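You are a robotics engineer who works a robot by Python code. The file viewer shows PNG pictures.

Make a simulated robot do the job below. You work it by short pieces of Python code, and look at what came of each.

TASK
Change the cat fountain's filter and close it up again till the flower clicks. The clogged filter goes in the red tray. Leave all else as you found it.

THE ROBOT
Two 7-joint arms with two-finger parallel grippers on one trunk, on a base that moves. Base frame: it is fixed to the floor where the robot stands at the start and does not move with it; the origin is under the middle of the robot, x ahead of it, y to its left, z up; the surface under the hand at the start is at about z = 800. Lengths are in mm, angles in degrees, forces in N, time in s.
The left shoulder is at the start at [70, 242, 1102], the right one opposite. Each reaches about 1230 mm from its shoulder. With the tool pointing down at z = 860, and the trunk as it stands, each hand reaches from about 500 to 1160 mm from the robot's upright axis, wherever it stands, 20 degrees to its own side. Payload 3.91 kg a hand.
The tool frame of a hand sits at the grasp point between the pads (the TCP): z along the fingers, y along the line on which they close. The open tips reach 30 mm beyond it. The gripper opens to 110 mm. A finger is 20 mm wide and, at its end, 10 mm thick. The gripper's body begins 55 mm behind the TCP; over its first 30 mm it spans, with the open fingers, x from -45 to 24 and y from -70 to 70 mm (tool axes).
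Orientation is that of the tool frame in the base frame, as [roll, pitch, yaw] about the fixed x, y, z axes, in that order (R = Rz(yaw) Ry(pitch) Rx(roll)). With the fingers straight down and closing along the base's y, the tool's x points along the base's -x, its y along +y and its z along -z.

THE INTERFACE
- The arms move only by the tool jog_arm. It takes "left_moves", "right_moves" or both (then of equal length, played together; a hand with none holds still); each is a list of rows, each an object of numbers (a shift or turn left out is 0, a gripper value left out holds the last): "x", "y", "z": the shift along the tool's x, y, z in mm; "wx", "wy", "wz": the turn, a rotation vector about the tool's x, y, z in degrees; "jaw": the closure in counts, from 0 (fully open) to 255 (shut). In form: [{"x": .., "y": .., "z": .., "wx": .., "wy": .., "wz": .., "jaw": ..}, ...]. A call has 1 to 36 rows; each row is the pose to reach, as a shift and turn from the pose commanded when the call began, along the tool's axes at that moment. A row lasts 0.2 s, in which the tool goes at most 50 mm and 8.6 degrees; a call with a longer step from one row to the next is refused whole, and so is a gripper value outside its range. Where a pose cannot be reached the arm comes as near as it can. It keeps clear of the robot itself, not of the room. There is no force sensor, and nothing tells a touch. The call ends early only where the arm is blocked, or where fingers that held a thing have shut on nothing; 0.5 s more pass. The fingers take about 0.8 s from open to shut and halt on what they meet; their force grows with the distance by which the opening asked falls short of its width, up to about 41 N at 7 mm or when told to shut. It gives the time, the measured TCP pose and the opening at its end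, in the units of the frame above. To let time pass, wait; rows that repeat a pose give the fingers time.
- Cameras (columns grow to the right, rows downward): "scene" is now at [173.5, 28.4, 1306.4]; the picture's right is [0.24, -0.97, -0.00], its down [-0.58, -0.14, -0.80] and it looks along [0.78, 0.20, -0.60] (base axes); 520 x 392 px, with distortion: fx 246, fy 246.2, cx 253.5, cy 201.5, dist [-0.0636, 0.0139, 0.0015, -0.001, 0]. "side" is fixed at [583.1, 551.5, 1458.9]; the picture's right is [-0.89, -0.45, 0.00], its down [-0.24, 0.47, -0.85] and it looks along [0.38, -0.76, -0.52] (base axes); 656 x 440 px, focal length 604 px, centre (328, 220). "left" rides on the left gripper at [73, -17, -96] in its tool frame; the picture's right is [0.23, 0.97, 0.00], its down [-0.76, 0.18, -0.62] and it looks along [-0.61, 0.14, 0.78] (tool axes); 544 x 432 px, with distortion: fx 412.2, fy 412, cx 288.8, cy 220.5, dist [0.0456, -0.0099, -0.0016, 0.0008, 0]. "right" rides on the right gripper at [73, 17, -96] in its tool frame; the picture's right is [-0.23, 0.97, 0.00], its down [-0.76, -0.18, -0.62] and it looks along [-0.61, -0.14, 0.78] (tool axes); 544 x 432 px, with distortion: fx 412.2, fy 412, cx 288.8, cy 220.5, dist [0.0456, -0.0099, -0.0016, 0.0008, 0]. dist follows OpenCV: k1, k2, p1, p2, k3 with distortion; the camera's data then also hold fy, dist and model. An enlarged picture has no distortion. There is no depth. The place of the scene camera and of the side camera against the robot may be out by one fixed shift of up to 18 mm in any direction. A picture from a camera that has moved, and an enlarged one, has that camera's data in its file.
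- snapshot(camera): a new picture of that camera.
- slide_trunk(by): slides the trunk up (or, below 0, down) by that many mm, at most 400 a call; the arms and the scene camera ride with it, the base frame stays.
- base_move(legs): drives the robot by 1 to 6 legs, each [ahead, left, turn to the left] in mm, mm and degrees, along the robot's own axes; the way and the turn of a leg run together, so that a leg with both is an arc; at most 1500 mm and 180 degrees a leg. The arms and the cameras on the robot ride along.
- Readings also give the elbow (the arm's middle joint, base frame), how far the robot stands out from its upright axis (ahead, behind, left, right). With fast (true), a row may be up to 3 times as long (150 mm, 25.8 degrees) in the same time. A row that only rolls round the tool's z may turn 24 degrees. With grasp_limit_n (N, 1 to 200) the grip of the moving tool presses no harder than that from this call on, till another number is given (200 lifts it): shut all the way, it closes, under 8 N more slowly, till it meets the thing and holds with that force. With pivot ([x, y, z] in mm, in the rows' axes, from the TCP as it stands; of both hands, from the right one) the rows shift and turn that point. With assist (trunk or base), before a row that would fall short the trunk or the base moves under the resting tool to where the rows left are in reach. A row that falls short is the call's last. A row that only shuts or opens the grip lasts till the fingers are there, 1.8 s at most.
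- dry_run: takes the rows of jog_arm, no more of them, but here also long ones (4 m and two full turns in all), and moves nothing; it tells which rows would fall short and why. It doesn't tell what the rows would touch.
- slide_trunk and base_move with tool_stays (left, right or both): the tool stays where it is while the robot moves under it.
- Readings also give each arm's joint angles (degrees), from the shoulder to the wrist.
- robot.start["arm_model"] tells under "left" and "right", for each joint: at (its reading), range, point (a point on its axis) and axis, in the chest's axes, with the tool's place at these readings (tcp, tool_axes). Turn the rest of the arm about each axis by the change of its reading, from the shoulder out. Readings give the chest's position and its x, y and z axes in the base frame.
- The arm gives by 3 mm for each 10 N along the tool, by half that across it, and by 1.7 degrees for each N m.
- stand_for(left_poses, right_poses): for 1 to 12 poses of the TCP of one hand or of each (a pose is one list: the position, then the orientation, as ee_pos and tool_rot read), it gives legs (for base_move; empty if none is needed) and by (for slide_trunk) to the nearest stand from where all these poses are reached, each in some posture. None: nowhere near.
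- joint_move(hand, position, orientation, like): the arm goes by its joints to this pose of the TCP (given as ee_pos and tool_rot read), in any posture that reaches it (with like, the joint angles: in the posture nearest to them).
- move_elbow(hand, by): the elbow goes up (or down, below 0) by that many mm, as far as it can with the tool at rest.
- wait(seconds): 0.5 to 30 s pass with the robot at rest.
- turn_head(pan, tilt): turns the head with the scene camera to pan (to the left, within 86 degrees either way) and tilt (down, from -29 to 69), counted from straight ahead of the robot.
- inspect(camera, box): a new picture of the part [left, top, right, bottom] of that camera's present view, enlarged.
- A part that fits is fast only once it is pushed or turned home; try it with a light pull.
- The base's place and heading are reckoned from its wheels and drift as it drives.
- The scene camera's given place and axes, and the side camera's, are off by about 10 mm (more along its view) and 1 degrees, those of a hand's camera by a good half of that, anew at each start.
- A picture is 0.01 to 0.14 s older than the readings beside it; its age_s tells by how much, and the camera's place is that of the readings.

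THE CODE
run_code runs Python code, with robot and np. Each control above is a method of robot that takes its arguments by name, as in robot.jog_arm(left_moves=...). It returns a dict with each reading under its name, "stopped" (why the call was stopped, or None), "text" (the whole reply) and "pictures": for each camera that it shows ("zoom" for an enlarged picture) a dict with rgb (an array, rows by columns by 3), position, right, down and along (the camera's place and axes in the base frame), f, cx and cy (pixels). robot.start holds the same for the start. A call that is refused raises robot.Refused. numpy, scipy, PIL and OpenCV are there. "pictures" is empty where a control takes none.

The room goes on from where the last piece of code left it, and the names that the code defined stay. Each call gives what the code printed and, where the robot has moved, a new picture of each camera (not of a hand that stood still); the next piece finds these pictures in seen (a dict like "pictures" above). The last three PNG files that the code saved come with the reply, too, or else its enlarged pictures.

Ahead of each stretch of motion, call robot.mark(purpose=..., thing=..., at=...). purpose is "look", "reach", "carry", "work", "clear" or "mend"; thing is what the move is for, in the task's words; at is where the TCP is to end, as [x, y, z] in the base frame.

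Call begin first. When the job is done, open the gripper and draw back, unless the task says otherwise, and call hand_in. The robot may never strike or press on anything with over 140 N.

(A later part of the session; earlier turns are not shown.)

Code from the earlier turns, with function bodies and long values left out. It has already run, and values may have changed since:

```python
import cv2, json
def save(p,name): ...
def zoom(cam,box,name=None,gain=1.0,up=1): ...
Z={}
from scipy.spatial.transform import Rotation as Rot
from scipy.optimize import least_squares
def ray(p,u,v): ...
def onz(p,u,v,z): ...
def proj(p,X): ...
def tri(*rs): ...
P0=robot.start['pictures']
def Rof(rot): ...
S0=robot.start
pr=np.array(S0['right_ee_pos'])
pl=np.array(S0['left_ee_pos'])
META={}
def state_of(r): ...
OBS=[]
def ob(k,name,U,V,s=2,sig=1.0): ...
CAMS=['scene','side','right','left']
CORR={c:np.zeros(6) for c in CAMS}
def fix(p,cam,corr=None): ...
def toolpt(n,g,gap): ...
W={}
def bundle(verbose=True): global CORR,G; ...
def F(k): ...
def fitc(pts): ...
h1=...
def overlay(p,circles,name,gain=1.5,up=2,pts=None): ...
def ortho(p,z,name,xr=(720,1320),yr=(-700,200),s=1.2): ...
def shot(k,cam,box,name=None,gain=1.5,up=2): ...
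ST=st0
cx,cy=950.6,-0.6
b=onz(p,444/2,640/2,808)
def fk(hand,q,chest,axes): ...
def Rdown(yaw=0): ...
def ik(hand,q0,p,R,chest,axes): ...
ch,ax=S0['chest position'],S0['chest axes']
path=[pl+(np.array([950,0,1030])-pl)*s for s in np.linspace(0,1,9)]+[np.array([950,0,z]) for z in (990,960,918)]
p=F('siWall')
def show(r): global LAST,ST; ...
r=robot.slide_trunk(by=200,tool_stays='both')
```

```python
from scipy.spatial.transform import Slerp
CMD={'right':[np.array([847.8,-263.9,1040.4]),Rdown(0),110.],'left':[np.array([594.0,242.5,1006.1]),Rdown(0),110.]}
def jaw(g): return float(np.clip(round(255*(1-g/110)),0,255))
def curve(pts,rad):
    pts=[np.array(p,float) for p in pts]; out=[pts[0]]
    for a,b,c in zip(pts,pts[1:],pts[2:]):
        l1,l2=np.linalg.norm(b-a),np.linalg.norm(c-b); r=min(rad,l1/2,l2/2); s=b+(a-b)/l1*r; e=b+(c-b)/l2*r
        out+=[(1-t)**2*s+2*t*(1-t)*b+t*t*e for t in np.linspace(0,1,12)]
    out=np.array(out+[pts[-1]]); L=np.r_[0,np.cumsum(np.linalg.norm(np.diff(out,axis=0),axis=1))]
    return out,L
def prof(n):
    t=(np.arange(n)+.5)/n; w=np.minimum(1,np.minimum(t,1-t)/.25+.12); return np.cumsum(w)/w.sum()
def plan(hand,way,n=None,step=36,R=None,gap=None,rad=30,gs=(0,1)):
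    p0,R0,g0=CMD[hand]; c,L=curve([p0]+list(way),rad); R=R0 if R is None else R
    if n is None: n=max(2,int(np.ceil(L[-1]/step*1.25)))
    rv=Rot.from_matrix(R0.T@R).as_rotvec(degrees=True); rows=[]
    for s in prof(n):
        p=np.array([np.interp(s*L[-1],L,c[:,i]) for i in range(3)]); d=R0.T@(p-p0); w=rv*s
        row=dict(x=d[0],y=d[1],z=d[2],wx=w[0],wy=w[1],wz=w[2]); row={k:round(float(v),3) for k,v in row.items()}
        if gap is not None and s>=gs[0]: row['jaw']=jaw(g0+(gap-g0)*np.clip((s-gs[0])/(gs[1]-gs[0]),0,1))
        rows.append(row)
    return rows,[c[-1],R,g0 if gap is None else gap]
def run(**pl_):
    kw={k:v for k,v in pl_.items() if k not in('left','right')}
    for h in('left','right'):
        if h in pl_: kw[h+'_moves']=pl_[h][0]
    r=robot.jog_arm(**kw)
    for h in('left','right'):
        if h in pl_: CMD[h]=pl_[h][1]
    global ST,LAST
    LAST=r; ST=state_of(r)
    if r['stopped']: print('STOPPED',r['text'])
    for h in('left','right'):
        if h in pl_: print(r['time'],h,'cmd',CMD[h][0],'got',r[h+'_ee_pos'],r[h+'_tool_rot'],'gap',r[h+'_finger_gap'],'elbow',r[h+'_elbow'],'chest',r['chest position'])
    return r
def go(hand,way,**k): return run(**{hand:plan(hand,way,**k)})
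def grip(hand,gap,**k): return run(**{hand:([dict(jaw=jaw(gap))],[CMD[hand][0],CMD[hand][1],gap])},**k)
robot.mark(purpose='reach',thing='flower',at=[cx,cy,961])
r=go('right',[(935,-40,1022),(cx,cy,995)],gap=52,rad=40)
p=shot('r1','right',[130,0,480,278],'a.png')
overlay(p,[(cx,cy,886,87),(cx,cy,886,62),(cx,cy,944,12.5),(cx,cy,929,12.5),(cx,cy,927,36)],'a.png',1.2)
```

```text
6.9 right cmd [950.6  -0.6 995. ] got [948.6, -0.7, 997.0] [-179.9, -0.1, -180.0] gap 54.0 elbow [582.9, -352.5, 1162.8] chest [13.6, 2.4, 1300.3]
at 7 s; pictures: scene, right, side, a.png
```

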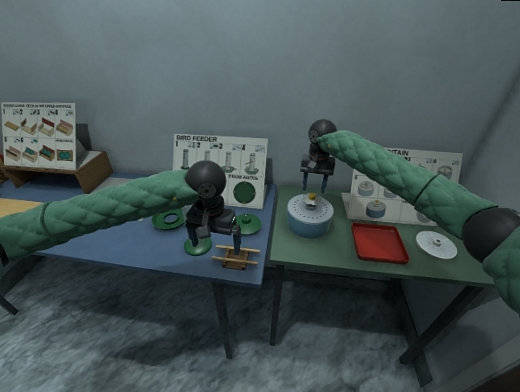

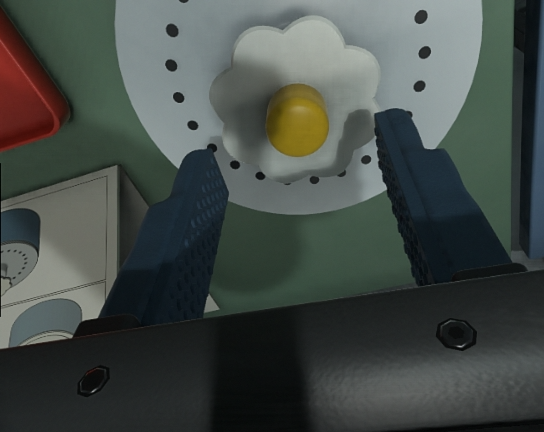

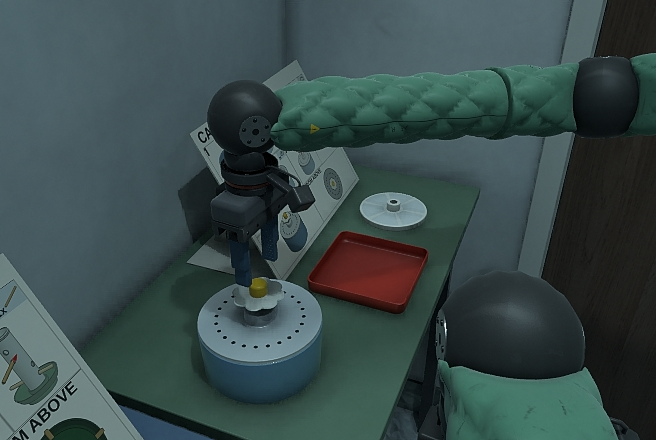

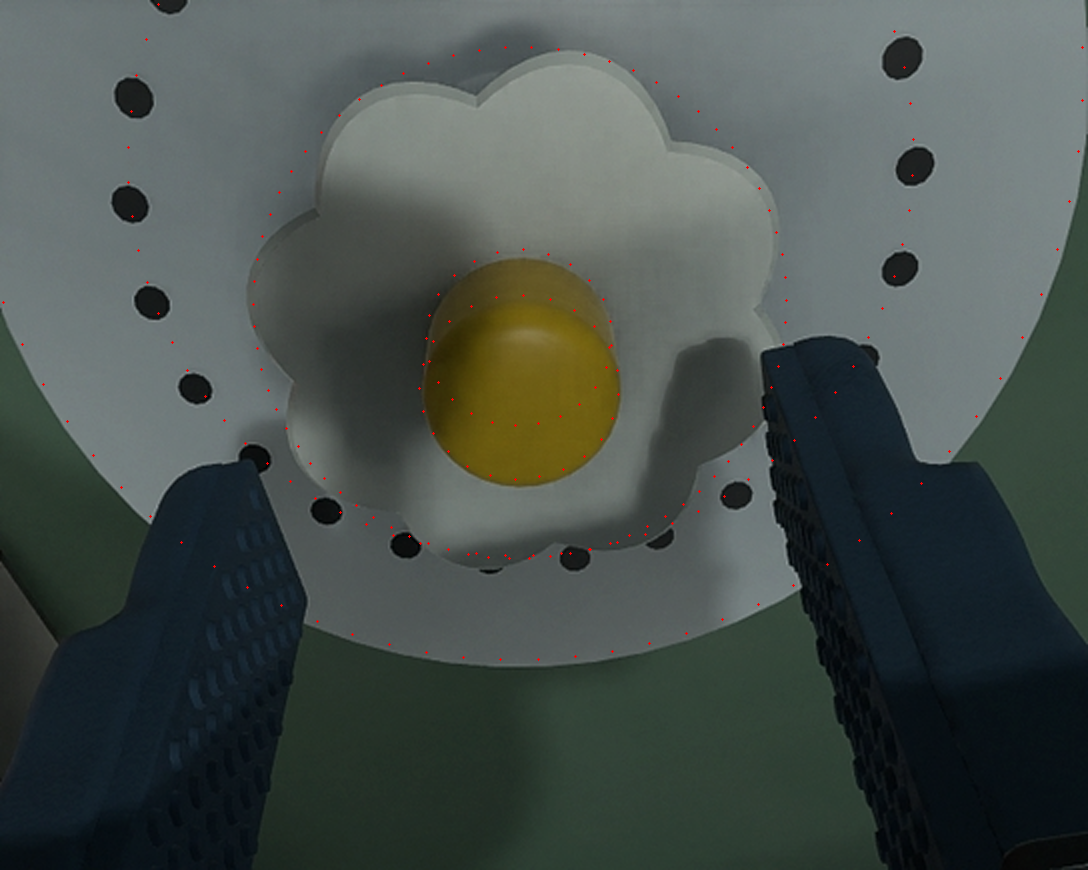

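```python
r=robot.snapshot(camera='right'); print(r['text'],r['pictures']['right']['position'],Z['r1']['position'],LAST['pictures'].keys(), seen['right']['position'])
def blobs(k,guess,rad=14):
    im=np.asarray(Z[k]['rgb']).astype(float).mean(2); out=[]
    for u,v in guess:
        u0,v0=int(u),int(v)
        if u0-rad<0 or v0-rad<0 or u0+rad>=im.shape[1] or v0+rad>=im.shape[0]: out.append(None); continue
        w=im[v0-rad:v0+rad+1,u0-rad:u0+rad+1]; m=(w<(w.min()+np.median(w))/2).astype(np.uint8)
        n,lab,stt,cen=cv2.connectedComponentsWithStats(m)
        if n<2: out.append(None); continue
        i=1+np.argmax(stt[1:,4]); x,y,ww,hh,_=stt[i]
        out.append(None if (x==0 or y==0 or x+ww>2*rad or y+hh>2*rad or w.min()>.55*np.median(w)) else cen[i]+[u0-rad+.5,v0-rad+.5])
    return out
a=[np.degrees(np.arctan2(*(onz(F('scF'),u,v,886)[:2]-[cx,cy])[::-1])) for u,v in h1]; print(np.array(a)%15)
a0=np.mean(np.array(a)%15); th=np.radians(a0+15*np.arange(24)); HP=np.c_[cx+62*np.cos(th),cy+62*np.sin(th),886+0*th]
shot('sc2','scene',[275,160,355,240],'b.png',1.8); shot('si2','side',[190,215,330,370],'c.png',1.8)
cnt={}
for k,rad in [('scF',8),('siRefB',10),('r1',20),('sc2',7)]:
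    g=proj(F(k),HP); bl=blobs(k,g,rad)
    ok=[(i,q) for i,q in enumerate(bl) if q is not None and np.linalg.norm(q-g[i])<7]
    print(k,[(i,(q-g[i]).round(1).tolist()) for i,q in ok]); cnt[k]=ok
```

```text
taken [ 876.8   17.4 1093.2] [ 876.8   17.4 1093.2] dict_keys([]) [ 876.8   17.4 1093.2]
[12.1  12.11 12.1  12.03 12.33 12.24 12.13 12.46 12.35 12.22 12.22 12.16 12.18 12.01 12.47 12.2  12.15 12.5  12.19 12.14 12.12]
scF [(1, [0.1, -0.0]), (2, [0.3, 0.2]), (3, [0.2, 0.1]), (4, [0.4, 0.1]), (5, [0.2, -0.0]), (6, [0.4, 0.3]), (7, [0.2, 0.2]), (8, [0.4, 0.4]), (9, [-0.1, -0.0]), (10, [-0.0, 0.0]), (11, [-0.1, 0.1]), (12, [-0.1, 0.1]), (13, [-0.2, -0.1]), (14, [-0.1, -0.1]), (15, [-0.2, -0.1]), (16, [0.0, -0.1]), (17, [0.1, -0.1]), (18, [0.1, -0.3]), (19, [0.1, -0.2]), (20, [0.3, -0.2]), (21, [0.3, -0.0])]
siRefB [(0, [0.2, 0.1]), (1, [0.1, 0.1]), (2, [0.2, 0.1]), (3, [0.1, 0.1]), (4, [0.0, 0.0]), (5, [-0.2, -0.0]), (6, [-0.3, -0.0]), (7, [-0.5, -0.1]), (8, [-0.6, 0.0]), (9, [-0.6, -0.0]), (10, [-0.7, -0.1]), (11, [-0.8, -0.1]), (12, [-0.7, 0.1]), (13, [-0.8, -0.1]), (14, [-0.6, -0.1]), (15, [-0.6, 0.0]), (16, [-0.4, -0.1]), (17, [1.8, -0.7]), (22, [-1.1, 0.6]), (23, [0.1, 0.1])]
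r1 [(0, [2.6, 5.4]), (1, [0.5, 3.2]), (4, [0.8, 3.2]), (5, [0.9, 3.5]), (6, [1.0, 3.5]), (15, [0.0, 3.3]), (16, [0.1, 3.3]), (17, [-0.0, 3.3]), (18, [0.1, 3.3]), (20, [0.1, 3.1]), (21, [-0.1, 3.2]), (23, [0.3, 3.4])]
sc2 [(2, [0.6, -0.3]), (3, [0.8, -0.3]), (4, [0.7, -0.4]), (5, [0.6, -0.4]), (6, [0.6, -0.1]), (7, [0.6, -0.2]), (8, [0.5, -0.1]), (9, [0.6, -0.3]), (10, [0.3, -0.2]), (11, [0.4, -0.1]), (12, [0.4, -0.2]), (13, [0.6, -0.1]), (14, [0.3, -0.2]), (15, [0.4, -0.2]), (16, [0.5, -0.2]), (17, [0.6, -0.3]), (18, [0.5, -0.3]), (19, [0.7, -0.5]), (20, [0.4, -0.4])]
at 7 s; pictures: b.png, c.png
```

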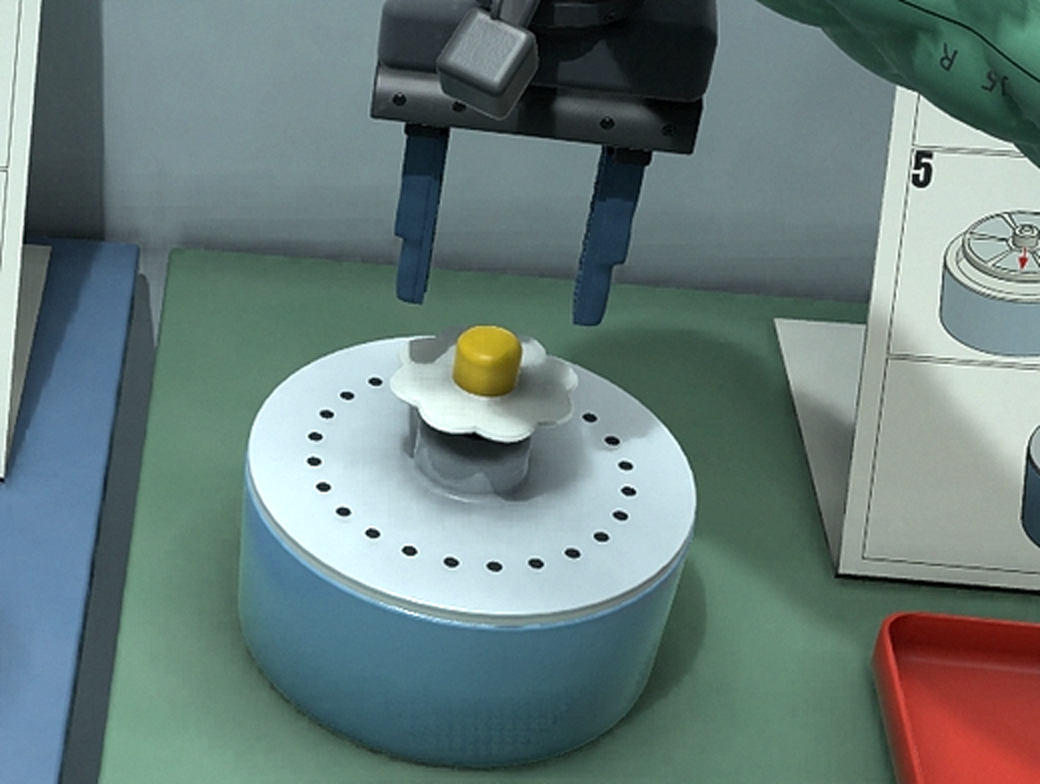

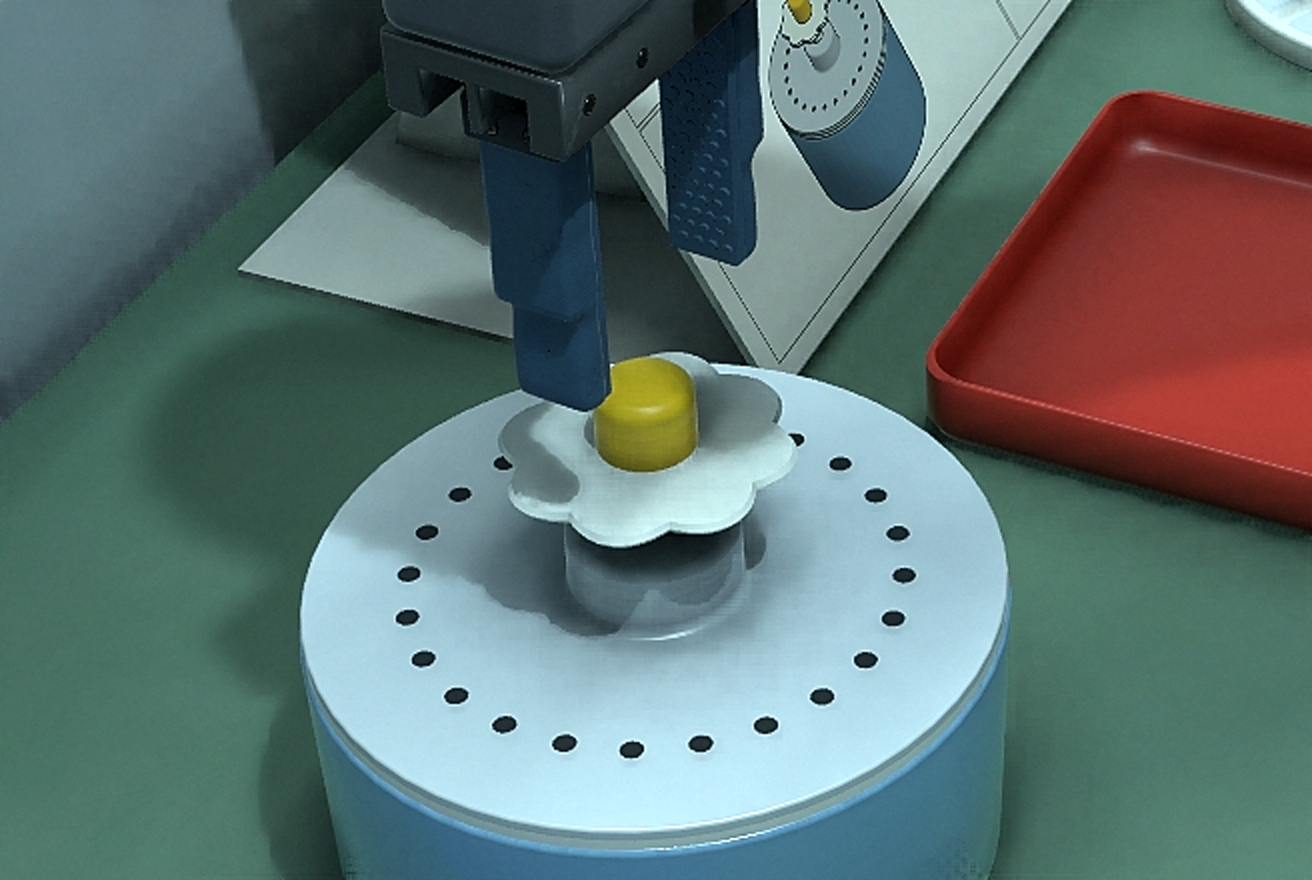

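```python
for k,ok in cnt.items():
    for i,q in ok:
        if i in (4,6,10,13,16,18,20): OBS.append((k,'h%02d'%i,q[0],q[1],1.0))
for a in [('r1','right:T1',761,351),('r1','right:T3',254,459),('r1','right:T4',308,604)]: ob(*a,sig=2)
for a in [('si2','right:T3',739,266),('si2','right:T4',669,246),('si2','right:S+2',589,104),('si2','right:S+1',642,57),('sc2','right:S+2',399,99),('sc2','right:S-1',607,123),('sc2','right:S-2',669,130)]: ob(*a,sig=1.5)
bundle()
print(fitc([W[k] for k in W if k[0]=='h' and k!='hub']))
```

```text
A [1019.97 -172.49  811.29] [0.85 0.49 0.75]
B [1040.48 -371.77  811.84] [1.3  0.88 1.05]
C [1062.69 -167.92  886.05] [0.84 0.52 0.71]
D [1069.19 -469.24  845.01] [1.71 1.63 1.47]
E [1060.83 -571.31  812.09] [1.68 1.7  1.24]
flower [950.04   0.03 945.3 ] [1.4  1.   1.25]
h04 [969.91  58.4  886.08] [0.55 0.34 0.74]
h06 [937.91  60.01 885.94] [0.44 0.32 0.7 ]
h10 [891.84  18.3  885.9 ] [0.72 0.46 0.78]
h13 [895.8  -29.01 885.86] [0.73 0.48 0.77]
h16 [932.22 -59.95 885.79] [0.45 0.41 0.72]
h18 [964.58 -61.51 885.76] [0.62 0.45 0.87]
h20 [993.32 -46.86 885.63] [0.8  0.46 0.98]
hub [ 936.83 -484.56  828.57] [1.05 1.17 1.02]
{'scene': array([ 0.52, 13.62, 15.57, -0.97,  0.01,  0.39]), 'side': array([16.4 ,  2.37,  4.98, -0.2 , -0.06, -0.47]), 'right': array([-1.81,  2.89,  1.4 , -0.11, -0.51, -0.32]), 'left': array([ 0.07,  3.39,  3.32, -0.31, -0.34, -0.57])} [ 22.28  25.23  46.   -62.94   9.66  30.  ]
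('rS', 'right:S+1') [0.25 1.81]
('scG', 'right:T1') [ 1.89 -0.39]
('scG', 'right:T3') [-1.02 -1.52]
('scG', 'right:T4') [-0.55 -1.58]
('scL', 'left:T3') [-1.71 -0.89]
('l0', 'left:T1') [-1.41 -0.9 ]
('r1', 'right:T1') [-3.   -3.16]
('r1', 'right:T3') [ 0.17 -4.  ]
('r1', 'right:T4') [ 0.55 -4.64]
rms 0.7772552142864652
(array([951.21,  -0.8 ]), np.float64(62.22158236822869), np.float64(0.11340718002062826))
at 7 s; pictures: none, as the robot has not moved
```

```python
def camtool(k,hand):
    p,R=META[k][1][hand]; q=Z[k]; return R.T@(q['position']-p), R.T@np.stack([q['right'],q['down'],q['along']],1)
np.set_printoptions(precision=4)
for k,h in [('rT','right'),('r1','right'),('l0','left')]: print(k,*camtool(k,h))
np.set_printoptions(precision=2)
shot('l1','left',[0,0,544,432]); print(camtool('l1','left')); print(LAST['text'])
```

```text
rT [ 72.9  17.5 -94.3] [[-0.2269 -0.7618 -0.6068]
 [ 0.9739 -0.1773 -0.1416]
 [ 0.0002 -0.6231  0.7821]]
r1 [ 71.9678  17.9323 -96.106 ] [[-0.2275 -0.7613 -0.6072]
 [ 0.9738 -0.1774 -0.1423]
 [ 0.0007 -0.6236  0.7817]]
l0 [ 74.4334 -17.4667 -95.4997] [[ 0.2276 -0.7635 -0.6042]
 [ 0.9737  0.1766  0.1438]
 [-0.003  -0.6212  0.7837]]
(array([ 71.7 , -17.67, -95.47]), array([[ 0.23, -0.76, -0.61],
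       [ 0.97,  0.18,  0.14],
       [-0.  , -0.62,  0.78]]))
time: 6.9
left_ee_pos: [592.2, 244.2, 1006.5]
left_tool_rot: [-179.9, 0.0, 180.0]
left_finger_gap: 110.1
left_joint angles: [53.2, 56.0, -59.6, 128.4, -106.9, 100.8, -114.7]
left_elbow: [342.3, 672.4, 1119.6]
right_ee_pos: [948.6, -0.7, 997.0]
right_tool_rot: [-179.9, -0.1, -180.0]
right_finger_gap: 54.0
right_joint angles: [73.7, 15.6, -72.9, 67.6, -109.7, 95.0, -131.3]
right_elbow: [582.9, -352.5, 1162.8]
right joints allow a turn about the tool's z of: [320.0, -40.0]
trunk travel left (down, up): [-747.0, 193.0]
robot x, y, heading: [-0.6, -1.6, -0.2]
stands out: [1008.0, 270.0, 766.0, 447.0]
chest position: [13.6, 2.4, 1300.3]
chest axes: [[0.9999, 0.0001, -0.0102], [-0.0001, 1.0, -0.0024], [0.0102, 0.0024, 0.9999]]
head pan, tilt: [14.1, 36.0]
at 7 s; pictures: 037_zoom.png
```

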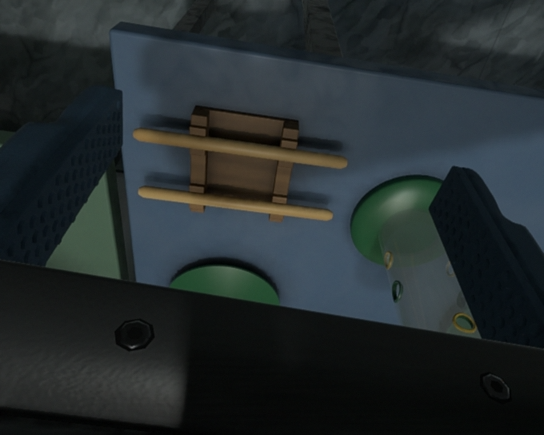

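```python
def orth(M): U_,_,V_=np.linalg.svd(M); return U_@V_
Mr=orth((camtool('rT','right')[1]+camtool('r1','right')[1])/2); Ml=Mr*np.array([[-1,1,1],[1,-1,-1],[-1,1,1]])
MOUNT={'right':(np.array([73,17,-96.]),Mr),'left':(np.array([73,-17,-96.]),Ml)}
OFF={}
def tpose(st,h,off=None):
    o=(OFF if off is None else off).get((id(st),h),np.zeros(6)); p,R=st[h]
    return p+o[:3],Rot.from_rotvec(np.radians(o[3:])).as_matrix()@R
def camat(k,p,R,corr=None):
    cam=META[k][0]; q=dict(Z[k]); q['position']=p+R@MOUNT[cam][0]; q['right'],q['down'],q['along']=(R@MOUNT[cam][1]).T
    return fix(q,cam,corr)
def F(k,corr=None,off=None):
    cam,st=META[k]
    if cam in MOUNT: return camat(k,*tpose(st,cam,off),corr)
    q=fix(Z[k],cam,corr)
    if cam=='scene': q['position']=q['position']+(OFF if off is None else off).get((id(st),cam),np.zeros(6))[:3]
    return q
def FT(k): return camat(k,np.zeros(3),Rdown(0))   # camera relative to the TCP, base-like axes
def bundle(verbose=True):
    global CORR,G,OFF
    names=sorted({o[1] for o in OBS if ':' not in o[1]})
    for n in names:
        if n not in W: W[n]=tri(*[ray(F(o[0]),o[2],o[3]) for o in OBS if o[1]==n])[0]
    keys={}
    for o in OBS:
        cam,st=META[o[0]]
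        if cam!='side': keys.setdefault((id(st),cam),o[0])
        if ':' in o[1]: keys.setdefault((id(st),o[1].split(':')[0]),o[0])
    nb=30+3*len(names)
    x0=np.concatenate([CORR[c] for c in CAMS]+[G]+[W[n] for n in names]+[OFF.get(k,np.zeros(6)) for k in keys])
    def res(x):
        corr={c:x[6*i:6*i+6] for i,c in enumerate(CAMS)}; g=x[24:30]; w={n:x[30+3*i:33+3*i] for i,n in enumerate(names)}
        off={k:x[nb+6*i:nb+6*i+6] for i,k in enumerate(keys)}
        Fs={k:F(k,corr,off) for k in {o[0] for o in OBS}}; out=[]
        for k,n,u,v,s in OBS:
            if ':' in n:
                h,m=n.split(':'); p,R=tpose(META[k][1],h,off); X=p+R@toolpt(m,g,META[k][1]['gap'][h])
            else: X=w[n]
            out+=list((proj(Fs[k],X)[0]-[u,v])/s)
        for c in CAMS: out+=list(corr[c]/([14,14,18,1,1,1] if c in('scene','side') else [4,4,6,.6,.6,.6]))
        for k in keys: out+=list(off[k]/[1,1,1,.1,.1,.1])
        out+=[(g[4]-10)/.3,(g[5]-30)/.1]
        return np.array(out)
    s=least_squares(res,x0,loss='soft_l1',f_scale=2,max_nfev=15); x=s.x
    CORR={c:x[6*i:6*i+6] for i,c in enumerate(CAMS)}; G=x[24:30]; OFF={k:x[nb+6*i:nb+6*i+6] for i,k in enumerate(keys)}
    for i,n in enumerate(names): W[n]=x[30+3*i:33+3*i]
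    print({n:W[n] for n in names if len(n)!=3 or n=='hub'}); print(CORR,G)
    for k in keys: print(keys[k],k[1],OFF[k])
    r=res(x)
    for i,o in enumerate(OBS):
        if verbose and np.abs(r[2*i:2*i+2]).max()>1.5: print(o[:2],r[2*i:2*i+2])
    print('rms',np.sqrt(np.mean(r**2)))
bundle()
hs=[W[k] for k in W if k[0]=='h' and k!='hub']; print(fitc(hs),np.mean(hs,0)[2]); print(tpose(ST,'right')[0])
```

```text
{'A': array([1019.08, -171.38,  812.36]), 'B': array([1039.39, -369.83,  812.85]), 'C': array([1061.55, -166.89,  886.78]), 'D': array([1067.9 , -466.94,  845.87]), 'E': array([1059.3 , -567.98,  813.39]), 'flower': array([949.36,   0.12, 945.47]), 'hub': array([ 935.96, -481.9 ,  829.65])}
{'scene': array([ 1.83, 13.43, 18.33, -0.99, -0.04,  0.35]), 'side': array([16.97,  2.79,  7.31, -0.2 , -0.08, -0.45]), 'right': array([-1.24,  1.98,  3.12, -0.1 , -0.48, -0.29]), 'left': array([ 0.05,  1.8 ,  3.09, -0.17, -0.25, -0.5 ])} [ 22.37  25.1   45.74 -62.79   9.7   30.  ]
rT right [-0.43  1.43 -0.11  0.01 -0.01 -0.03]
scG scene [ 0.17 -0.12  0.38 -0.   -0.    0.  ]
scL left [ 0.37 -1.6   0.17  0.    0.01  0.01]
r1 right [ 0.11  0.14  0.04 -0.02 -0.   -0.01]
sc2 scene [-0.16  0.11 -0.46  0.    0.    0.  ]
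rms 0.43122952342990256
(array([949.97,  -0.56]), np.float64(61.5699105706596), np.float64(0.040173219378910725)) 886.3695880154812
[948.71  -0.56 997.04]
at 7 s; pictures: none, as the robot has not moved
```

```python
CMD['right'][0]=tpose(ST,'right')[0].copy()
cx,cy=949.9,-0.5
robot.mark(purpose='reach',thing='flower',at=[cx,cy,961])
go('right',[(cx,cy,961)],n=4)
grip('right',0)
p=shot('r2','right',[130,40,480,318]); t=ST['right'][0]
overlay(FT('r2'),[(0,0,886.4-961,61.6),(0,0,944-961,12.5),(0,0,929-961,12.5),(0,0,928-961,36)],'a.png',1.3)
shot('si3','side',[180,260,340,410],'b.png',1.6)
```

```text
8.1 right cmd [949.9  -0.5 961. ] got [950.9, 0.9, 960.9] [-179.7, -0.1, 179.9] gap 54.0 elbow [579.9, -350.9, 1149.4] chest [13.7, 2.5, 1300.3]
8.9 right cmd [949.9  -0.5 961. ] got [950.4, 0.9, 961.1] [-179.6, -0.1, 179.9] gap 23.2 elbow [579.9, -350.9, 1149.4] chest [13.6, 2.6, 1300.3]
at 9 s; pictures: scene, right, side, a.png, b.png
```

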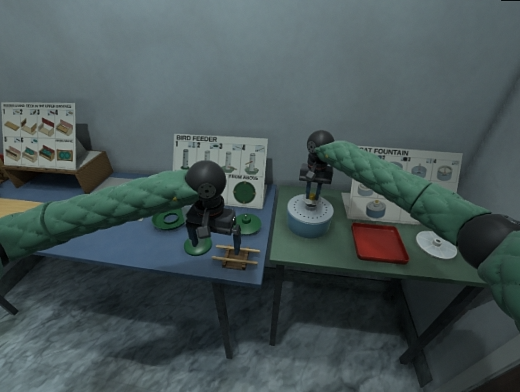

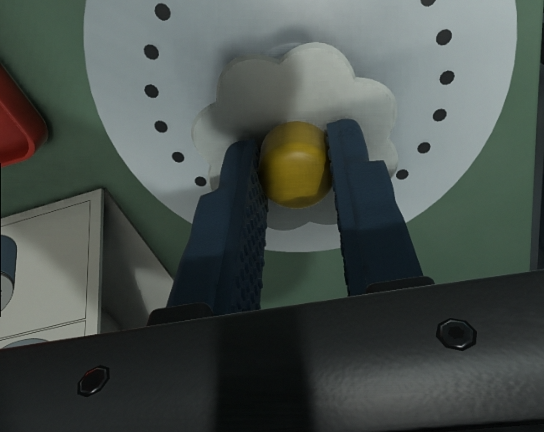

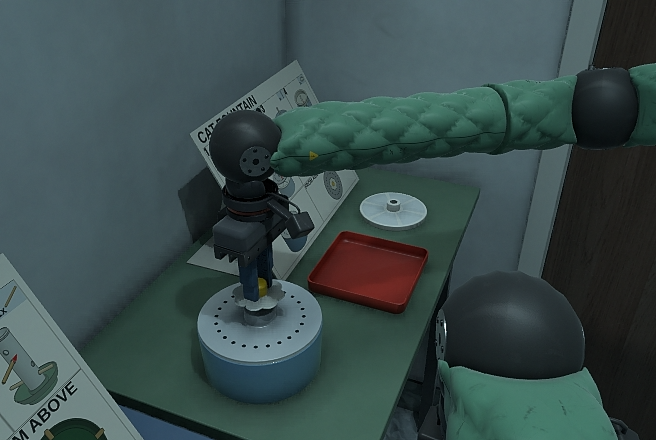

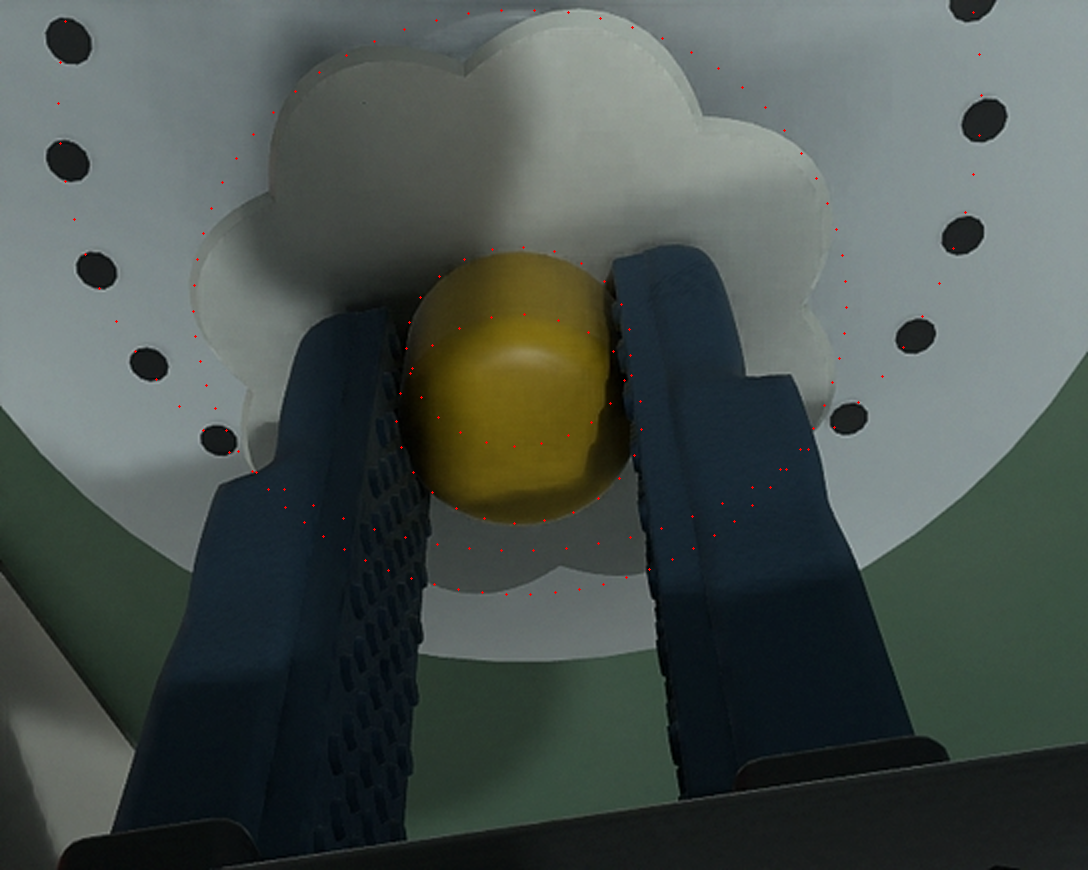

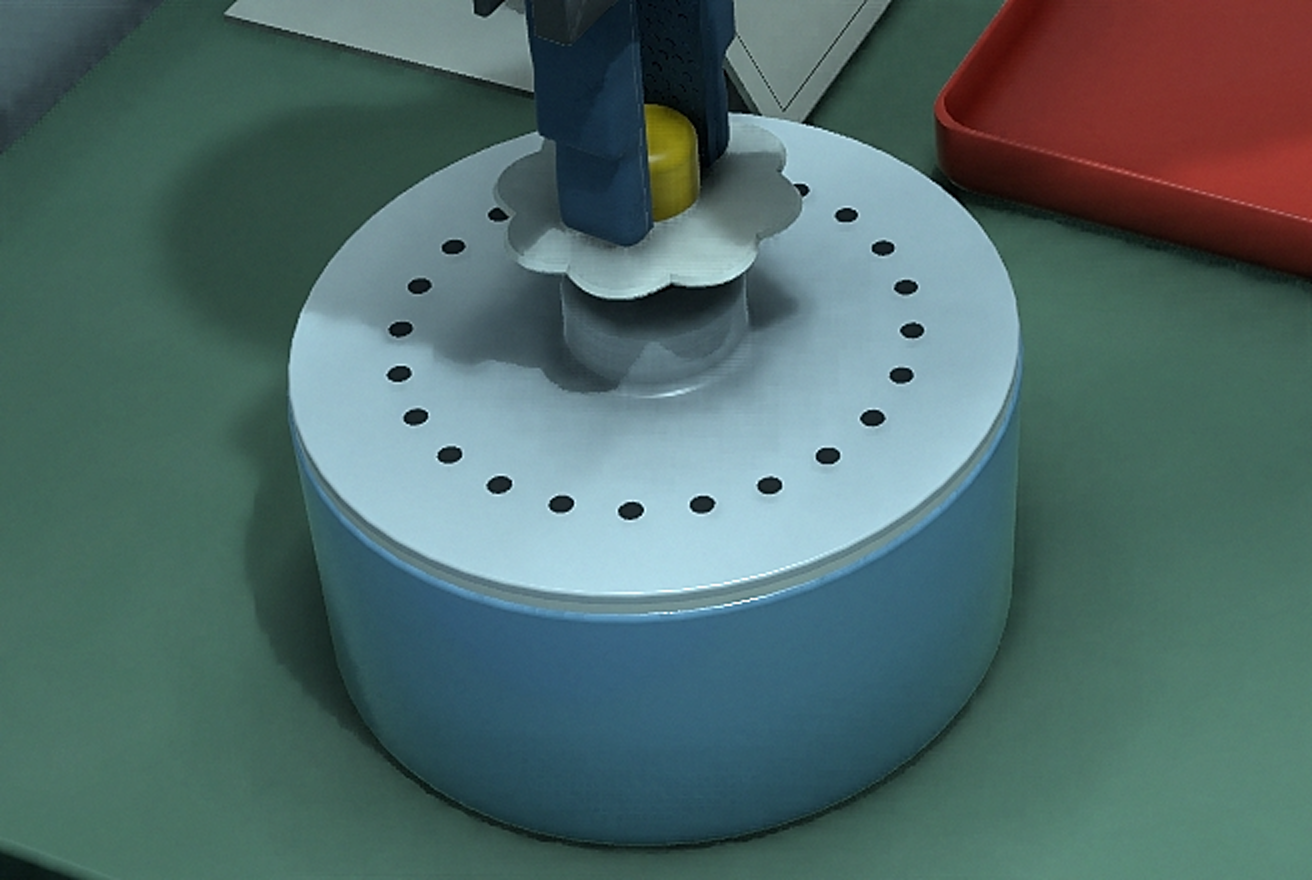

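```python
RH=61.57
def lidpose(k,p,c0,a=None,rad=16,tol=9,fixz=False):
    a=a0 if a is None else a
    def pts(x): t=np.radians(x[3]+15*np.arange(24)); return np.c_[x[0]+RH*np.cos(t),x[1]+RH*np.sin(t),(c0[2] if fixz else x[2])+0*t]
    x=np.r_[c0,a]; g=proj(p,pts(x)); bl=blobs(k,g,rad); ok=[i for i,q in enumerate(bl) if q is not None and np.linalg.norm(q-g[i])<tol]
    for it in range(3):
        Q=np.array([bl[i] for i in ok]); s=least_squares(lambda x:(proj(p,pts(x)[ok])-Q).ravel(),x,loss='soft_l1',f_scale=.2); x=s.x
        e=np.linalg.norm(s.fun.reshape(-1,2),axis=1); ok=[i for i,ee in zip(ok,e) if ee<max(.5,2.5*np.median(e))]
    return x,len(ok),round(float(np.median(e)),2)
shot('r2f','right',[60,0,540,330])
print('rel',lidpose('r2f',FT('r2f'),[0,0,-74.6]))
print('side',lidpose('siRefB',F('siRefB'),[cx,cy,886.4],rad=10),lidpose('si3',F('si3'),[cx,cy,886.4],rad=10))
robot.mark(purpose='work',thing='flower',at=[cx,cy,971])
go('right',[(cx,cy,971)],n=4)
shot('si4','side',[180,260,340,410],'b.png',1.6); shot('r3f','right',[60,0,540,330],'a.png',1.3)
try:
  print('side',lidpose('si4',F('si4'),[cx,cy,886.4],rad=10)); print('rel',lidpose('r3f',FT('r3f'),[0,0,-84.6]))
except Exception as e: print(e)
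```

```text
rel (array([  0.39,   0.58, -74.69,  12.09]), 11, 0.17)
side (array([949.86,  -0.36, 886.54,  12.17]), 18, 0.15) (array([949.89,  -0.38, 886.51,  12.17]), 18, 0.16)
10.0 right cmd [949.9  -0.5 971. ] got [950.6, 0.1, 969.4] [-179.7, 0.0, -179.9] gap 23.0 elbow [582.1, -350.3, 1149.8] chest [13.6, 2.6, 1300.3]
side (array([949.89,  -0.39, 886.5 ,  12.17]), 18, 0.16)
rel (array([ -0.26,   0.68, -84.  ,  12.19]), 10, 0.07)
at 10 s; pictures: scene, right, side, b.png, a.png
```

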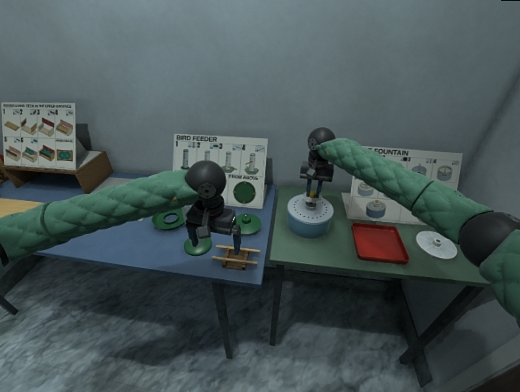

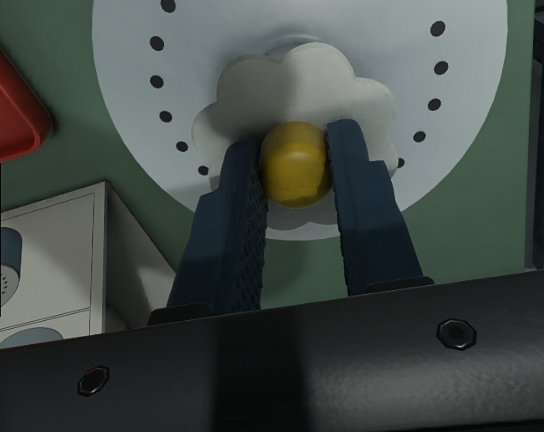

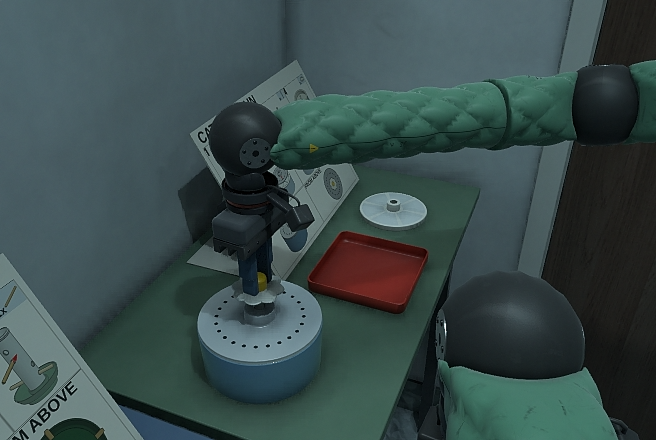

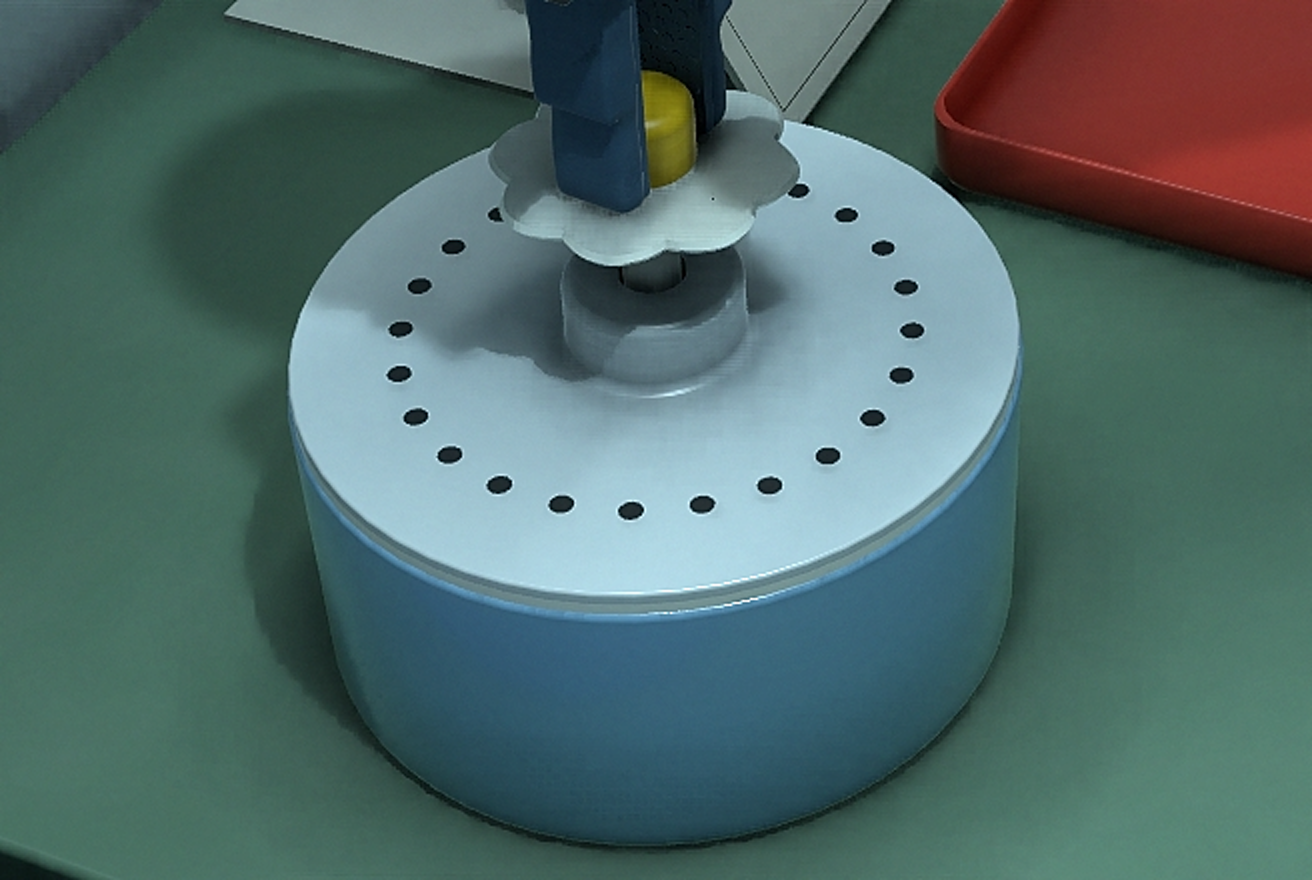

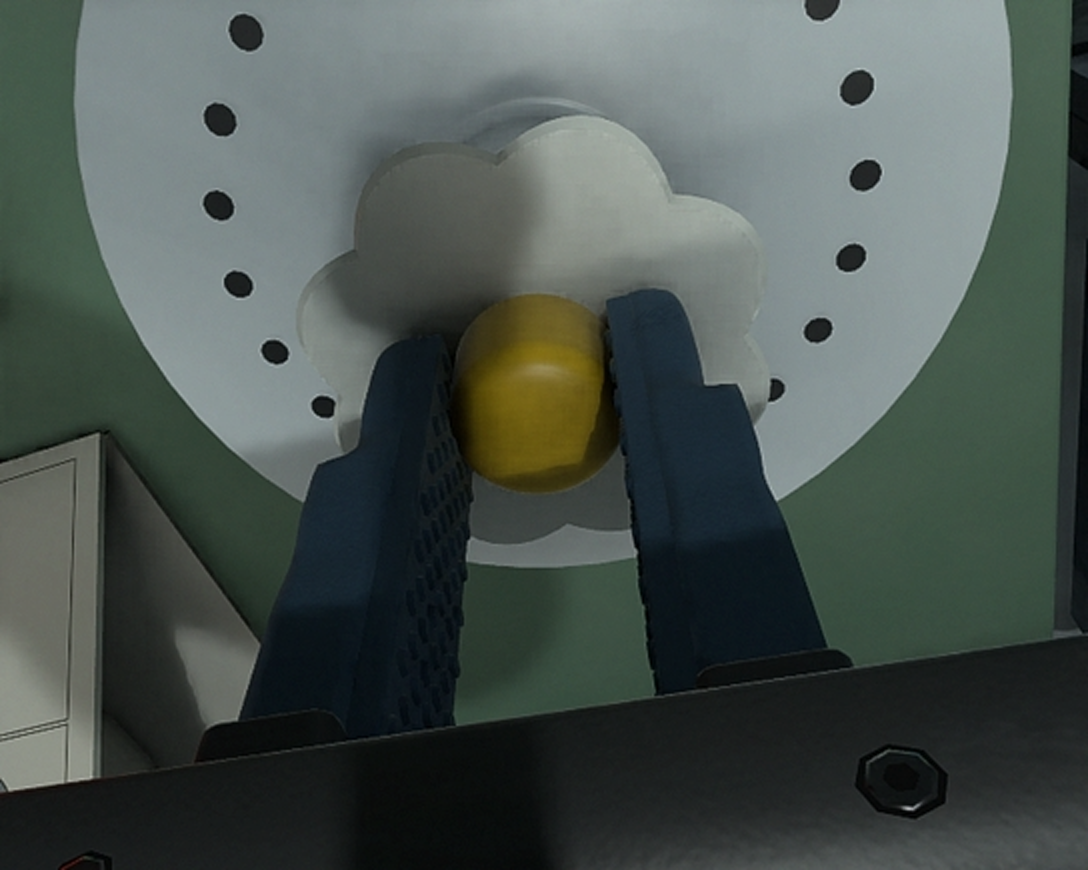

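```python
robot.mark(purpose='work',thing='flower',at=[cx,cy,1000])
go('right',[(cx-.3,cy+.4,1000)],n=4)
shot('si5','side',[205,255,315,329],'b.png',1.8); shot('sc5','scene',[285,172,345,217],'a.png',1.8)
p=F('scRef'); overlay(p,[(cx,cy,913,12.3),(cx,cy,904,7.6),(cx,cy,904,21.5)],'c.png',1.8,3)
```

```text
11.1 right cmd [ 949.6   -0.1 1000. ] got [950.1, 0.6, 998.6] [-179.7, 0.0, -179.9] gap 23.0 elbow [582.7, -353.8, 1168.2] chest [13.6, 2.5, 1300.3]
at 11 s; pictures: scene, right, side, b.png, a.png, c.png
```

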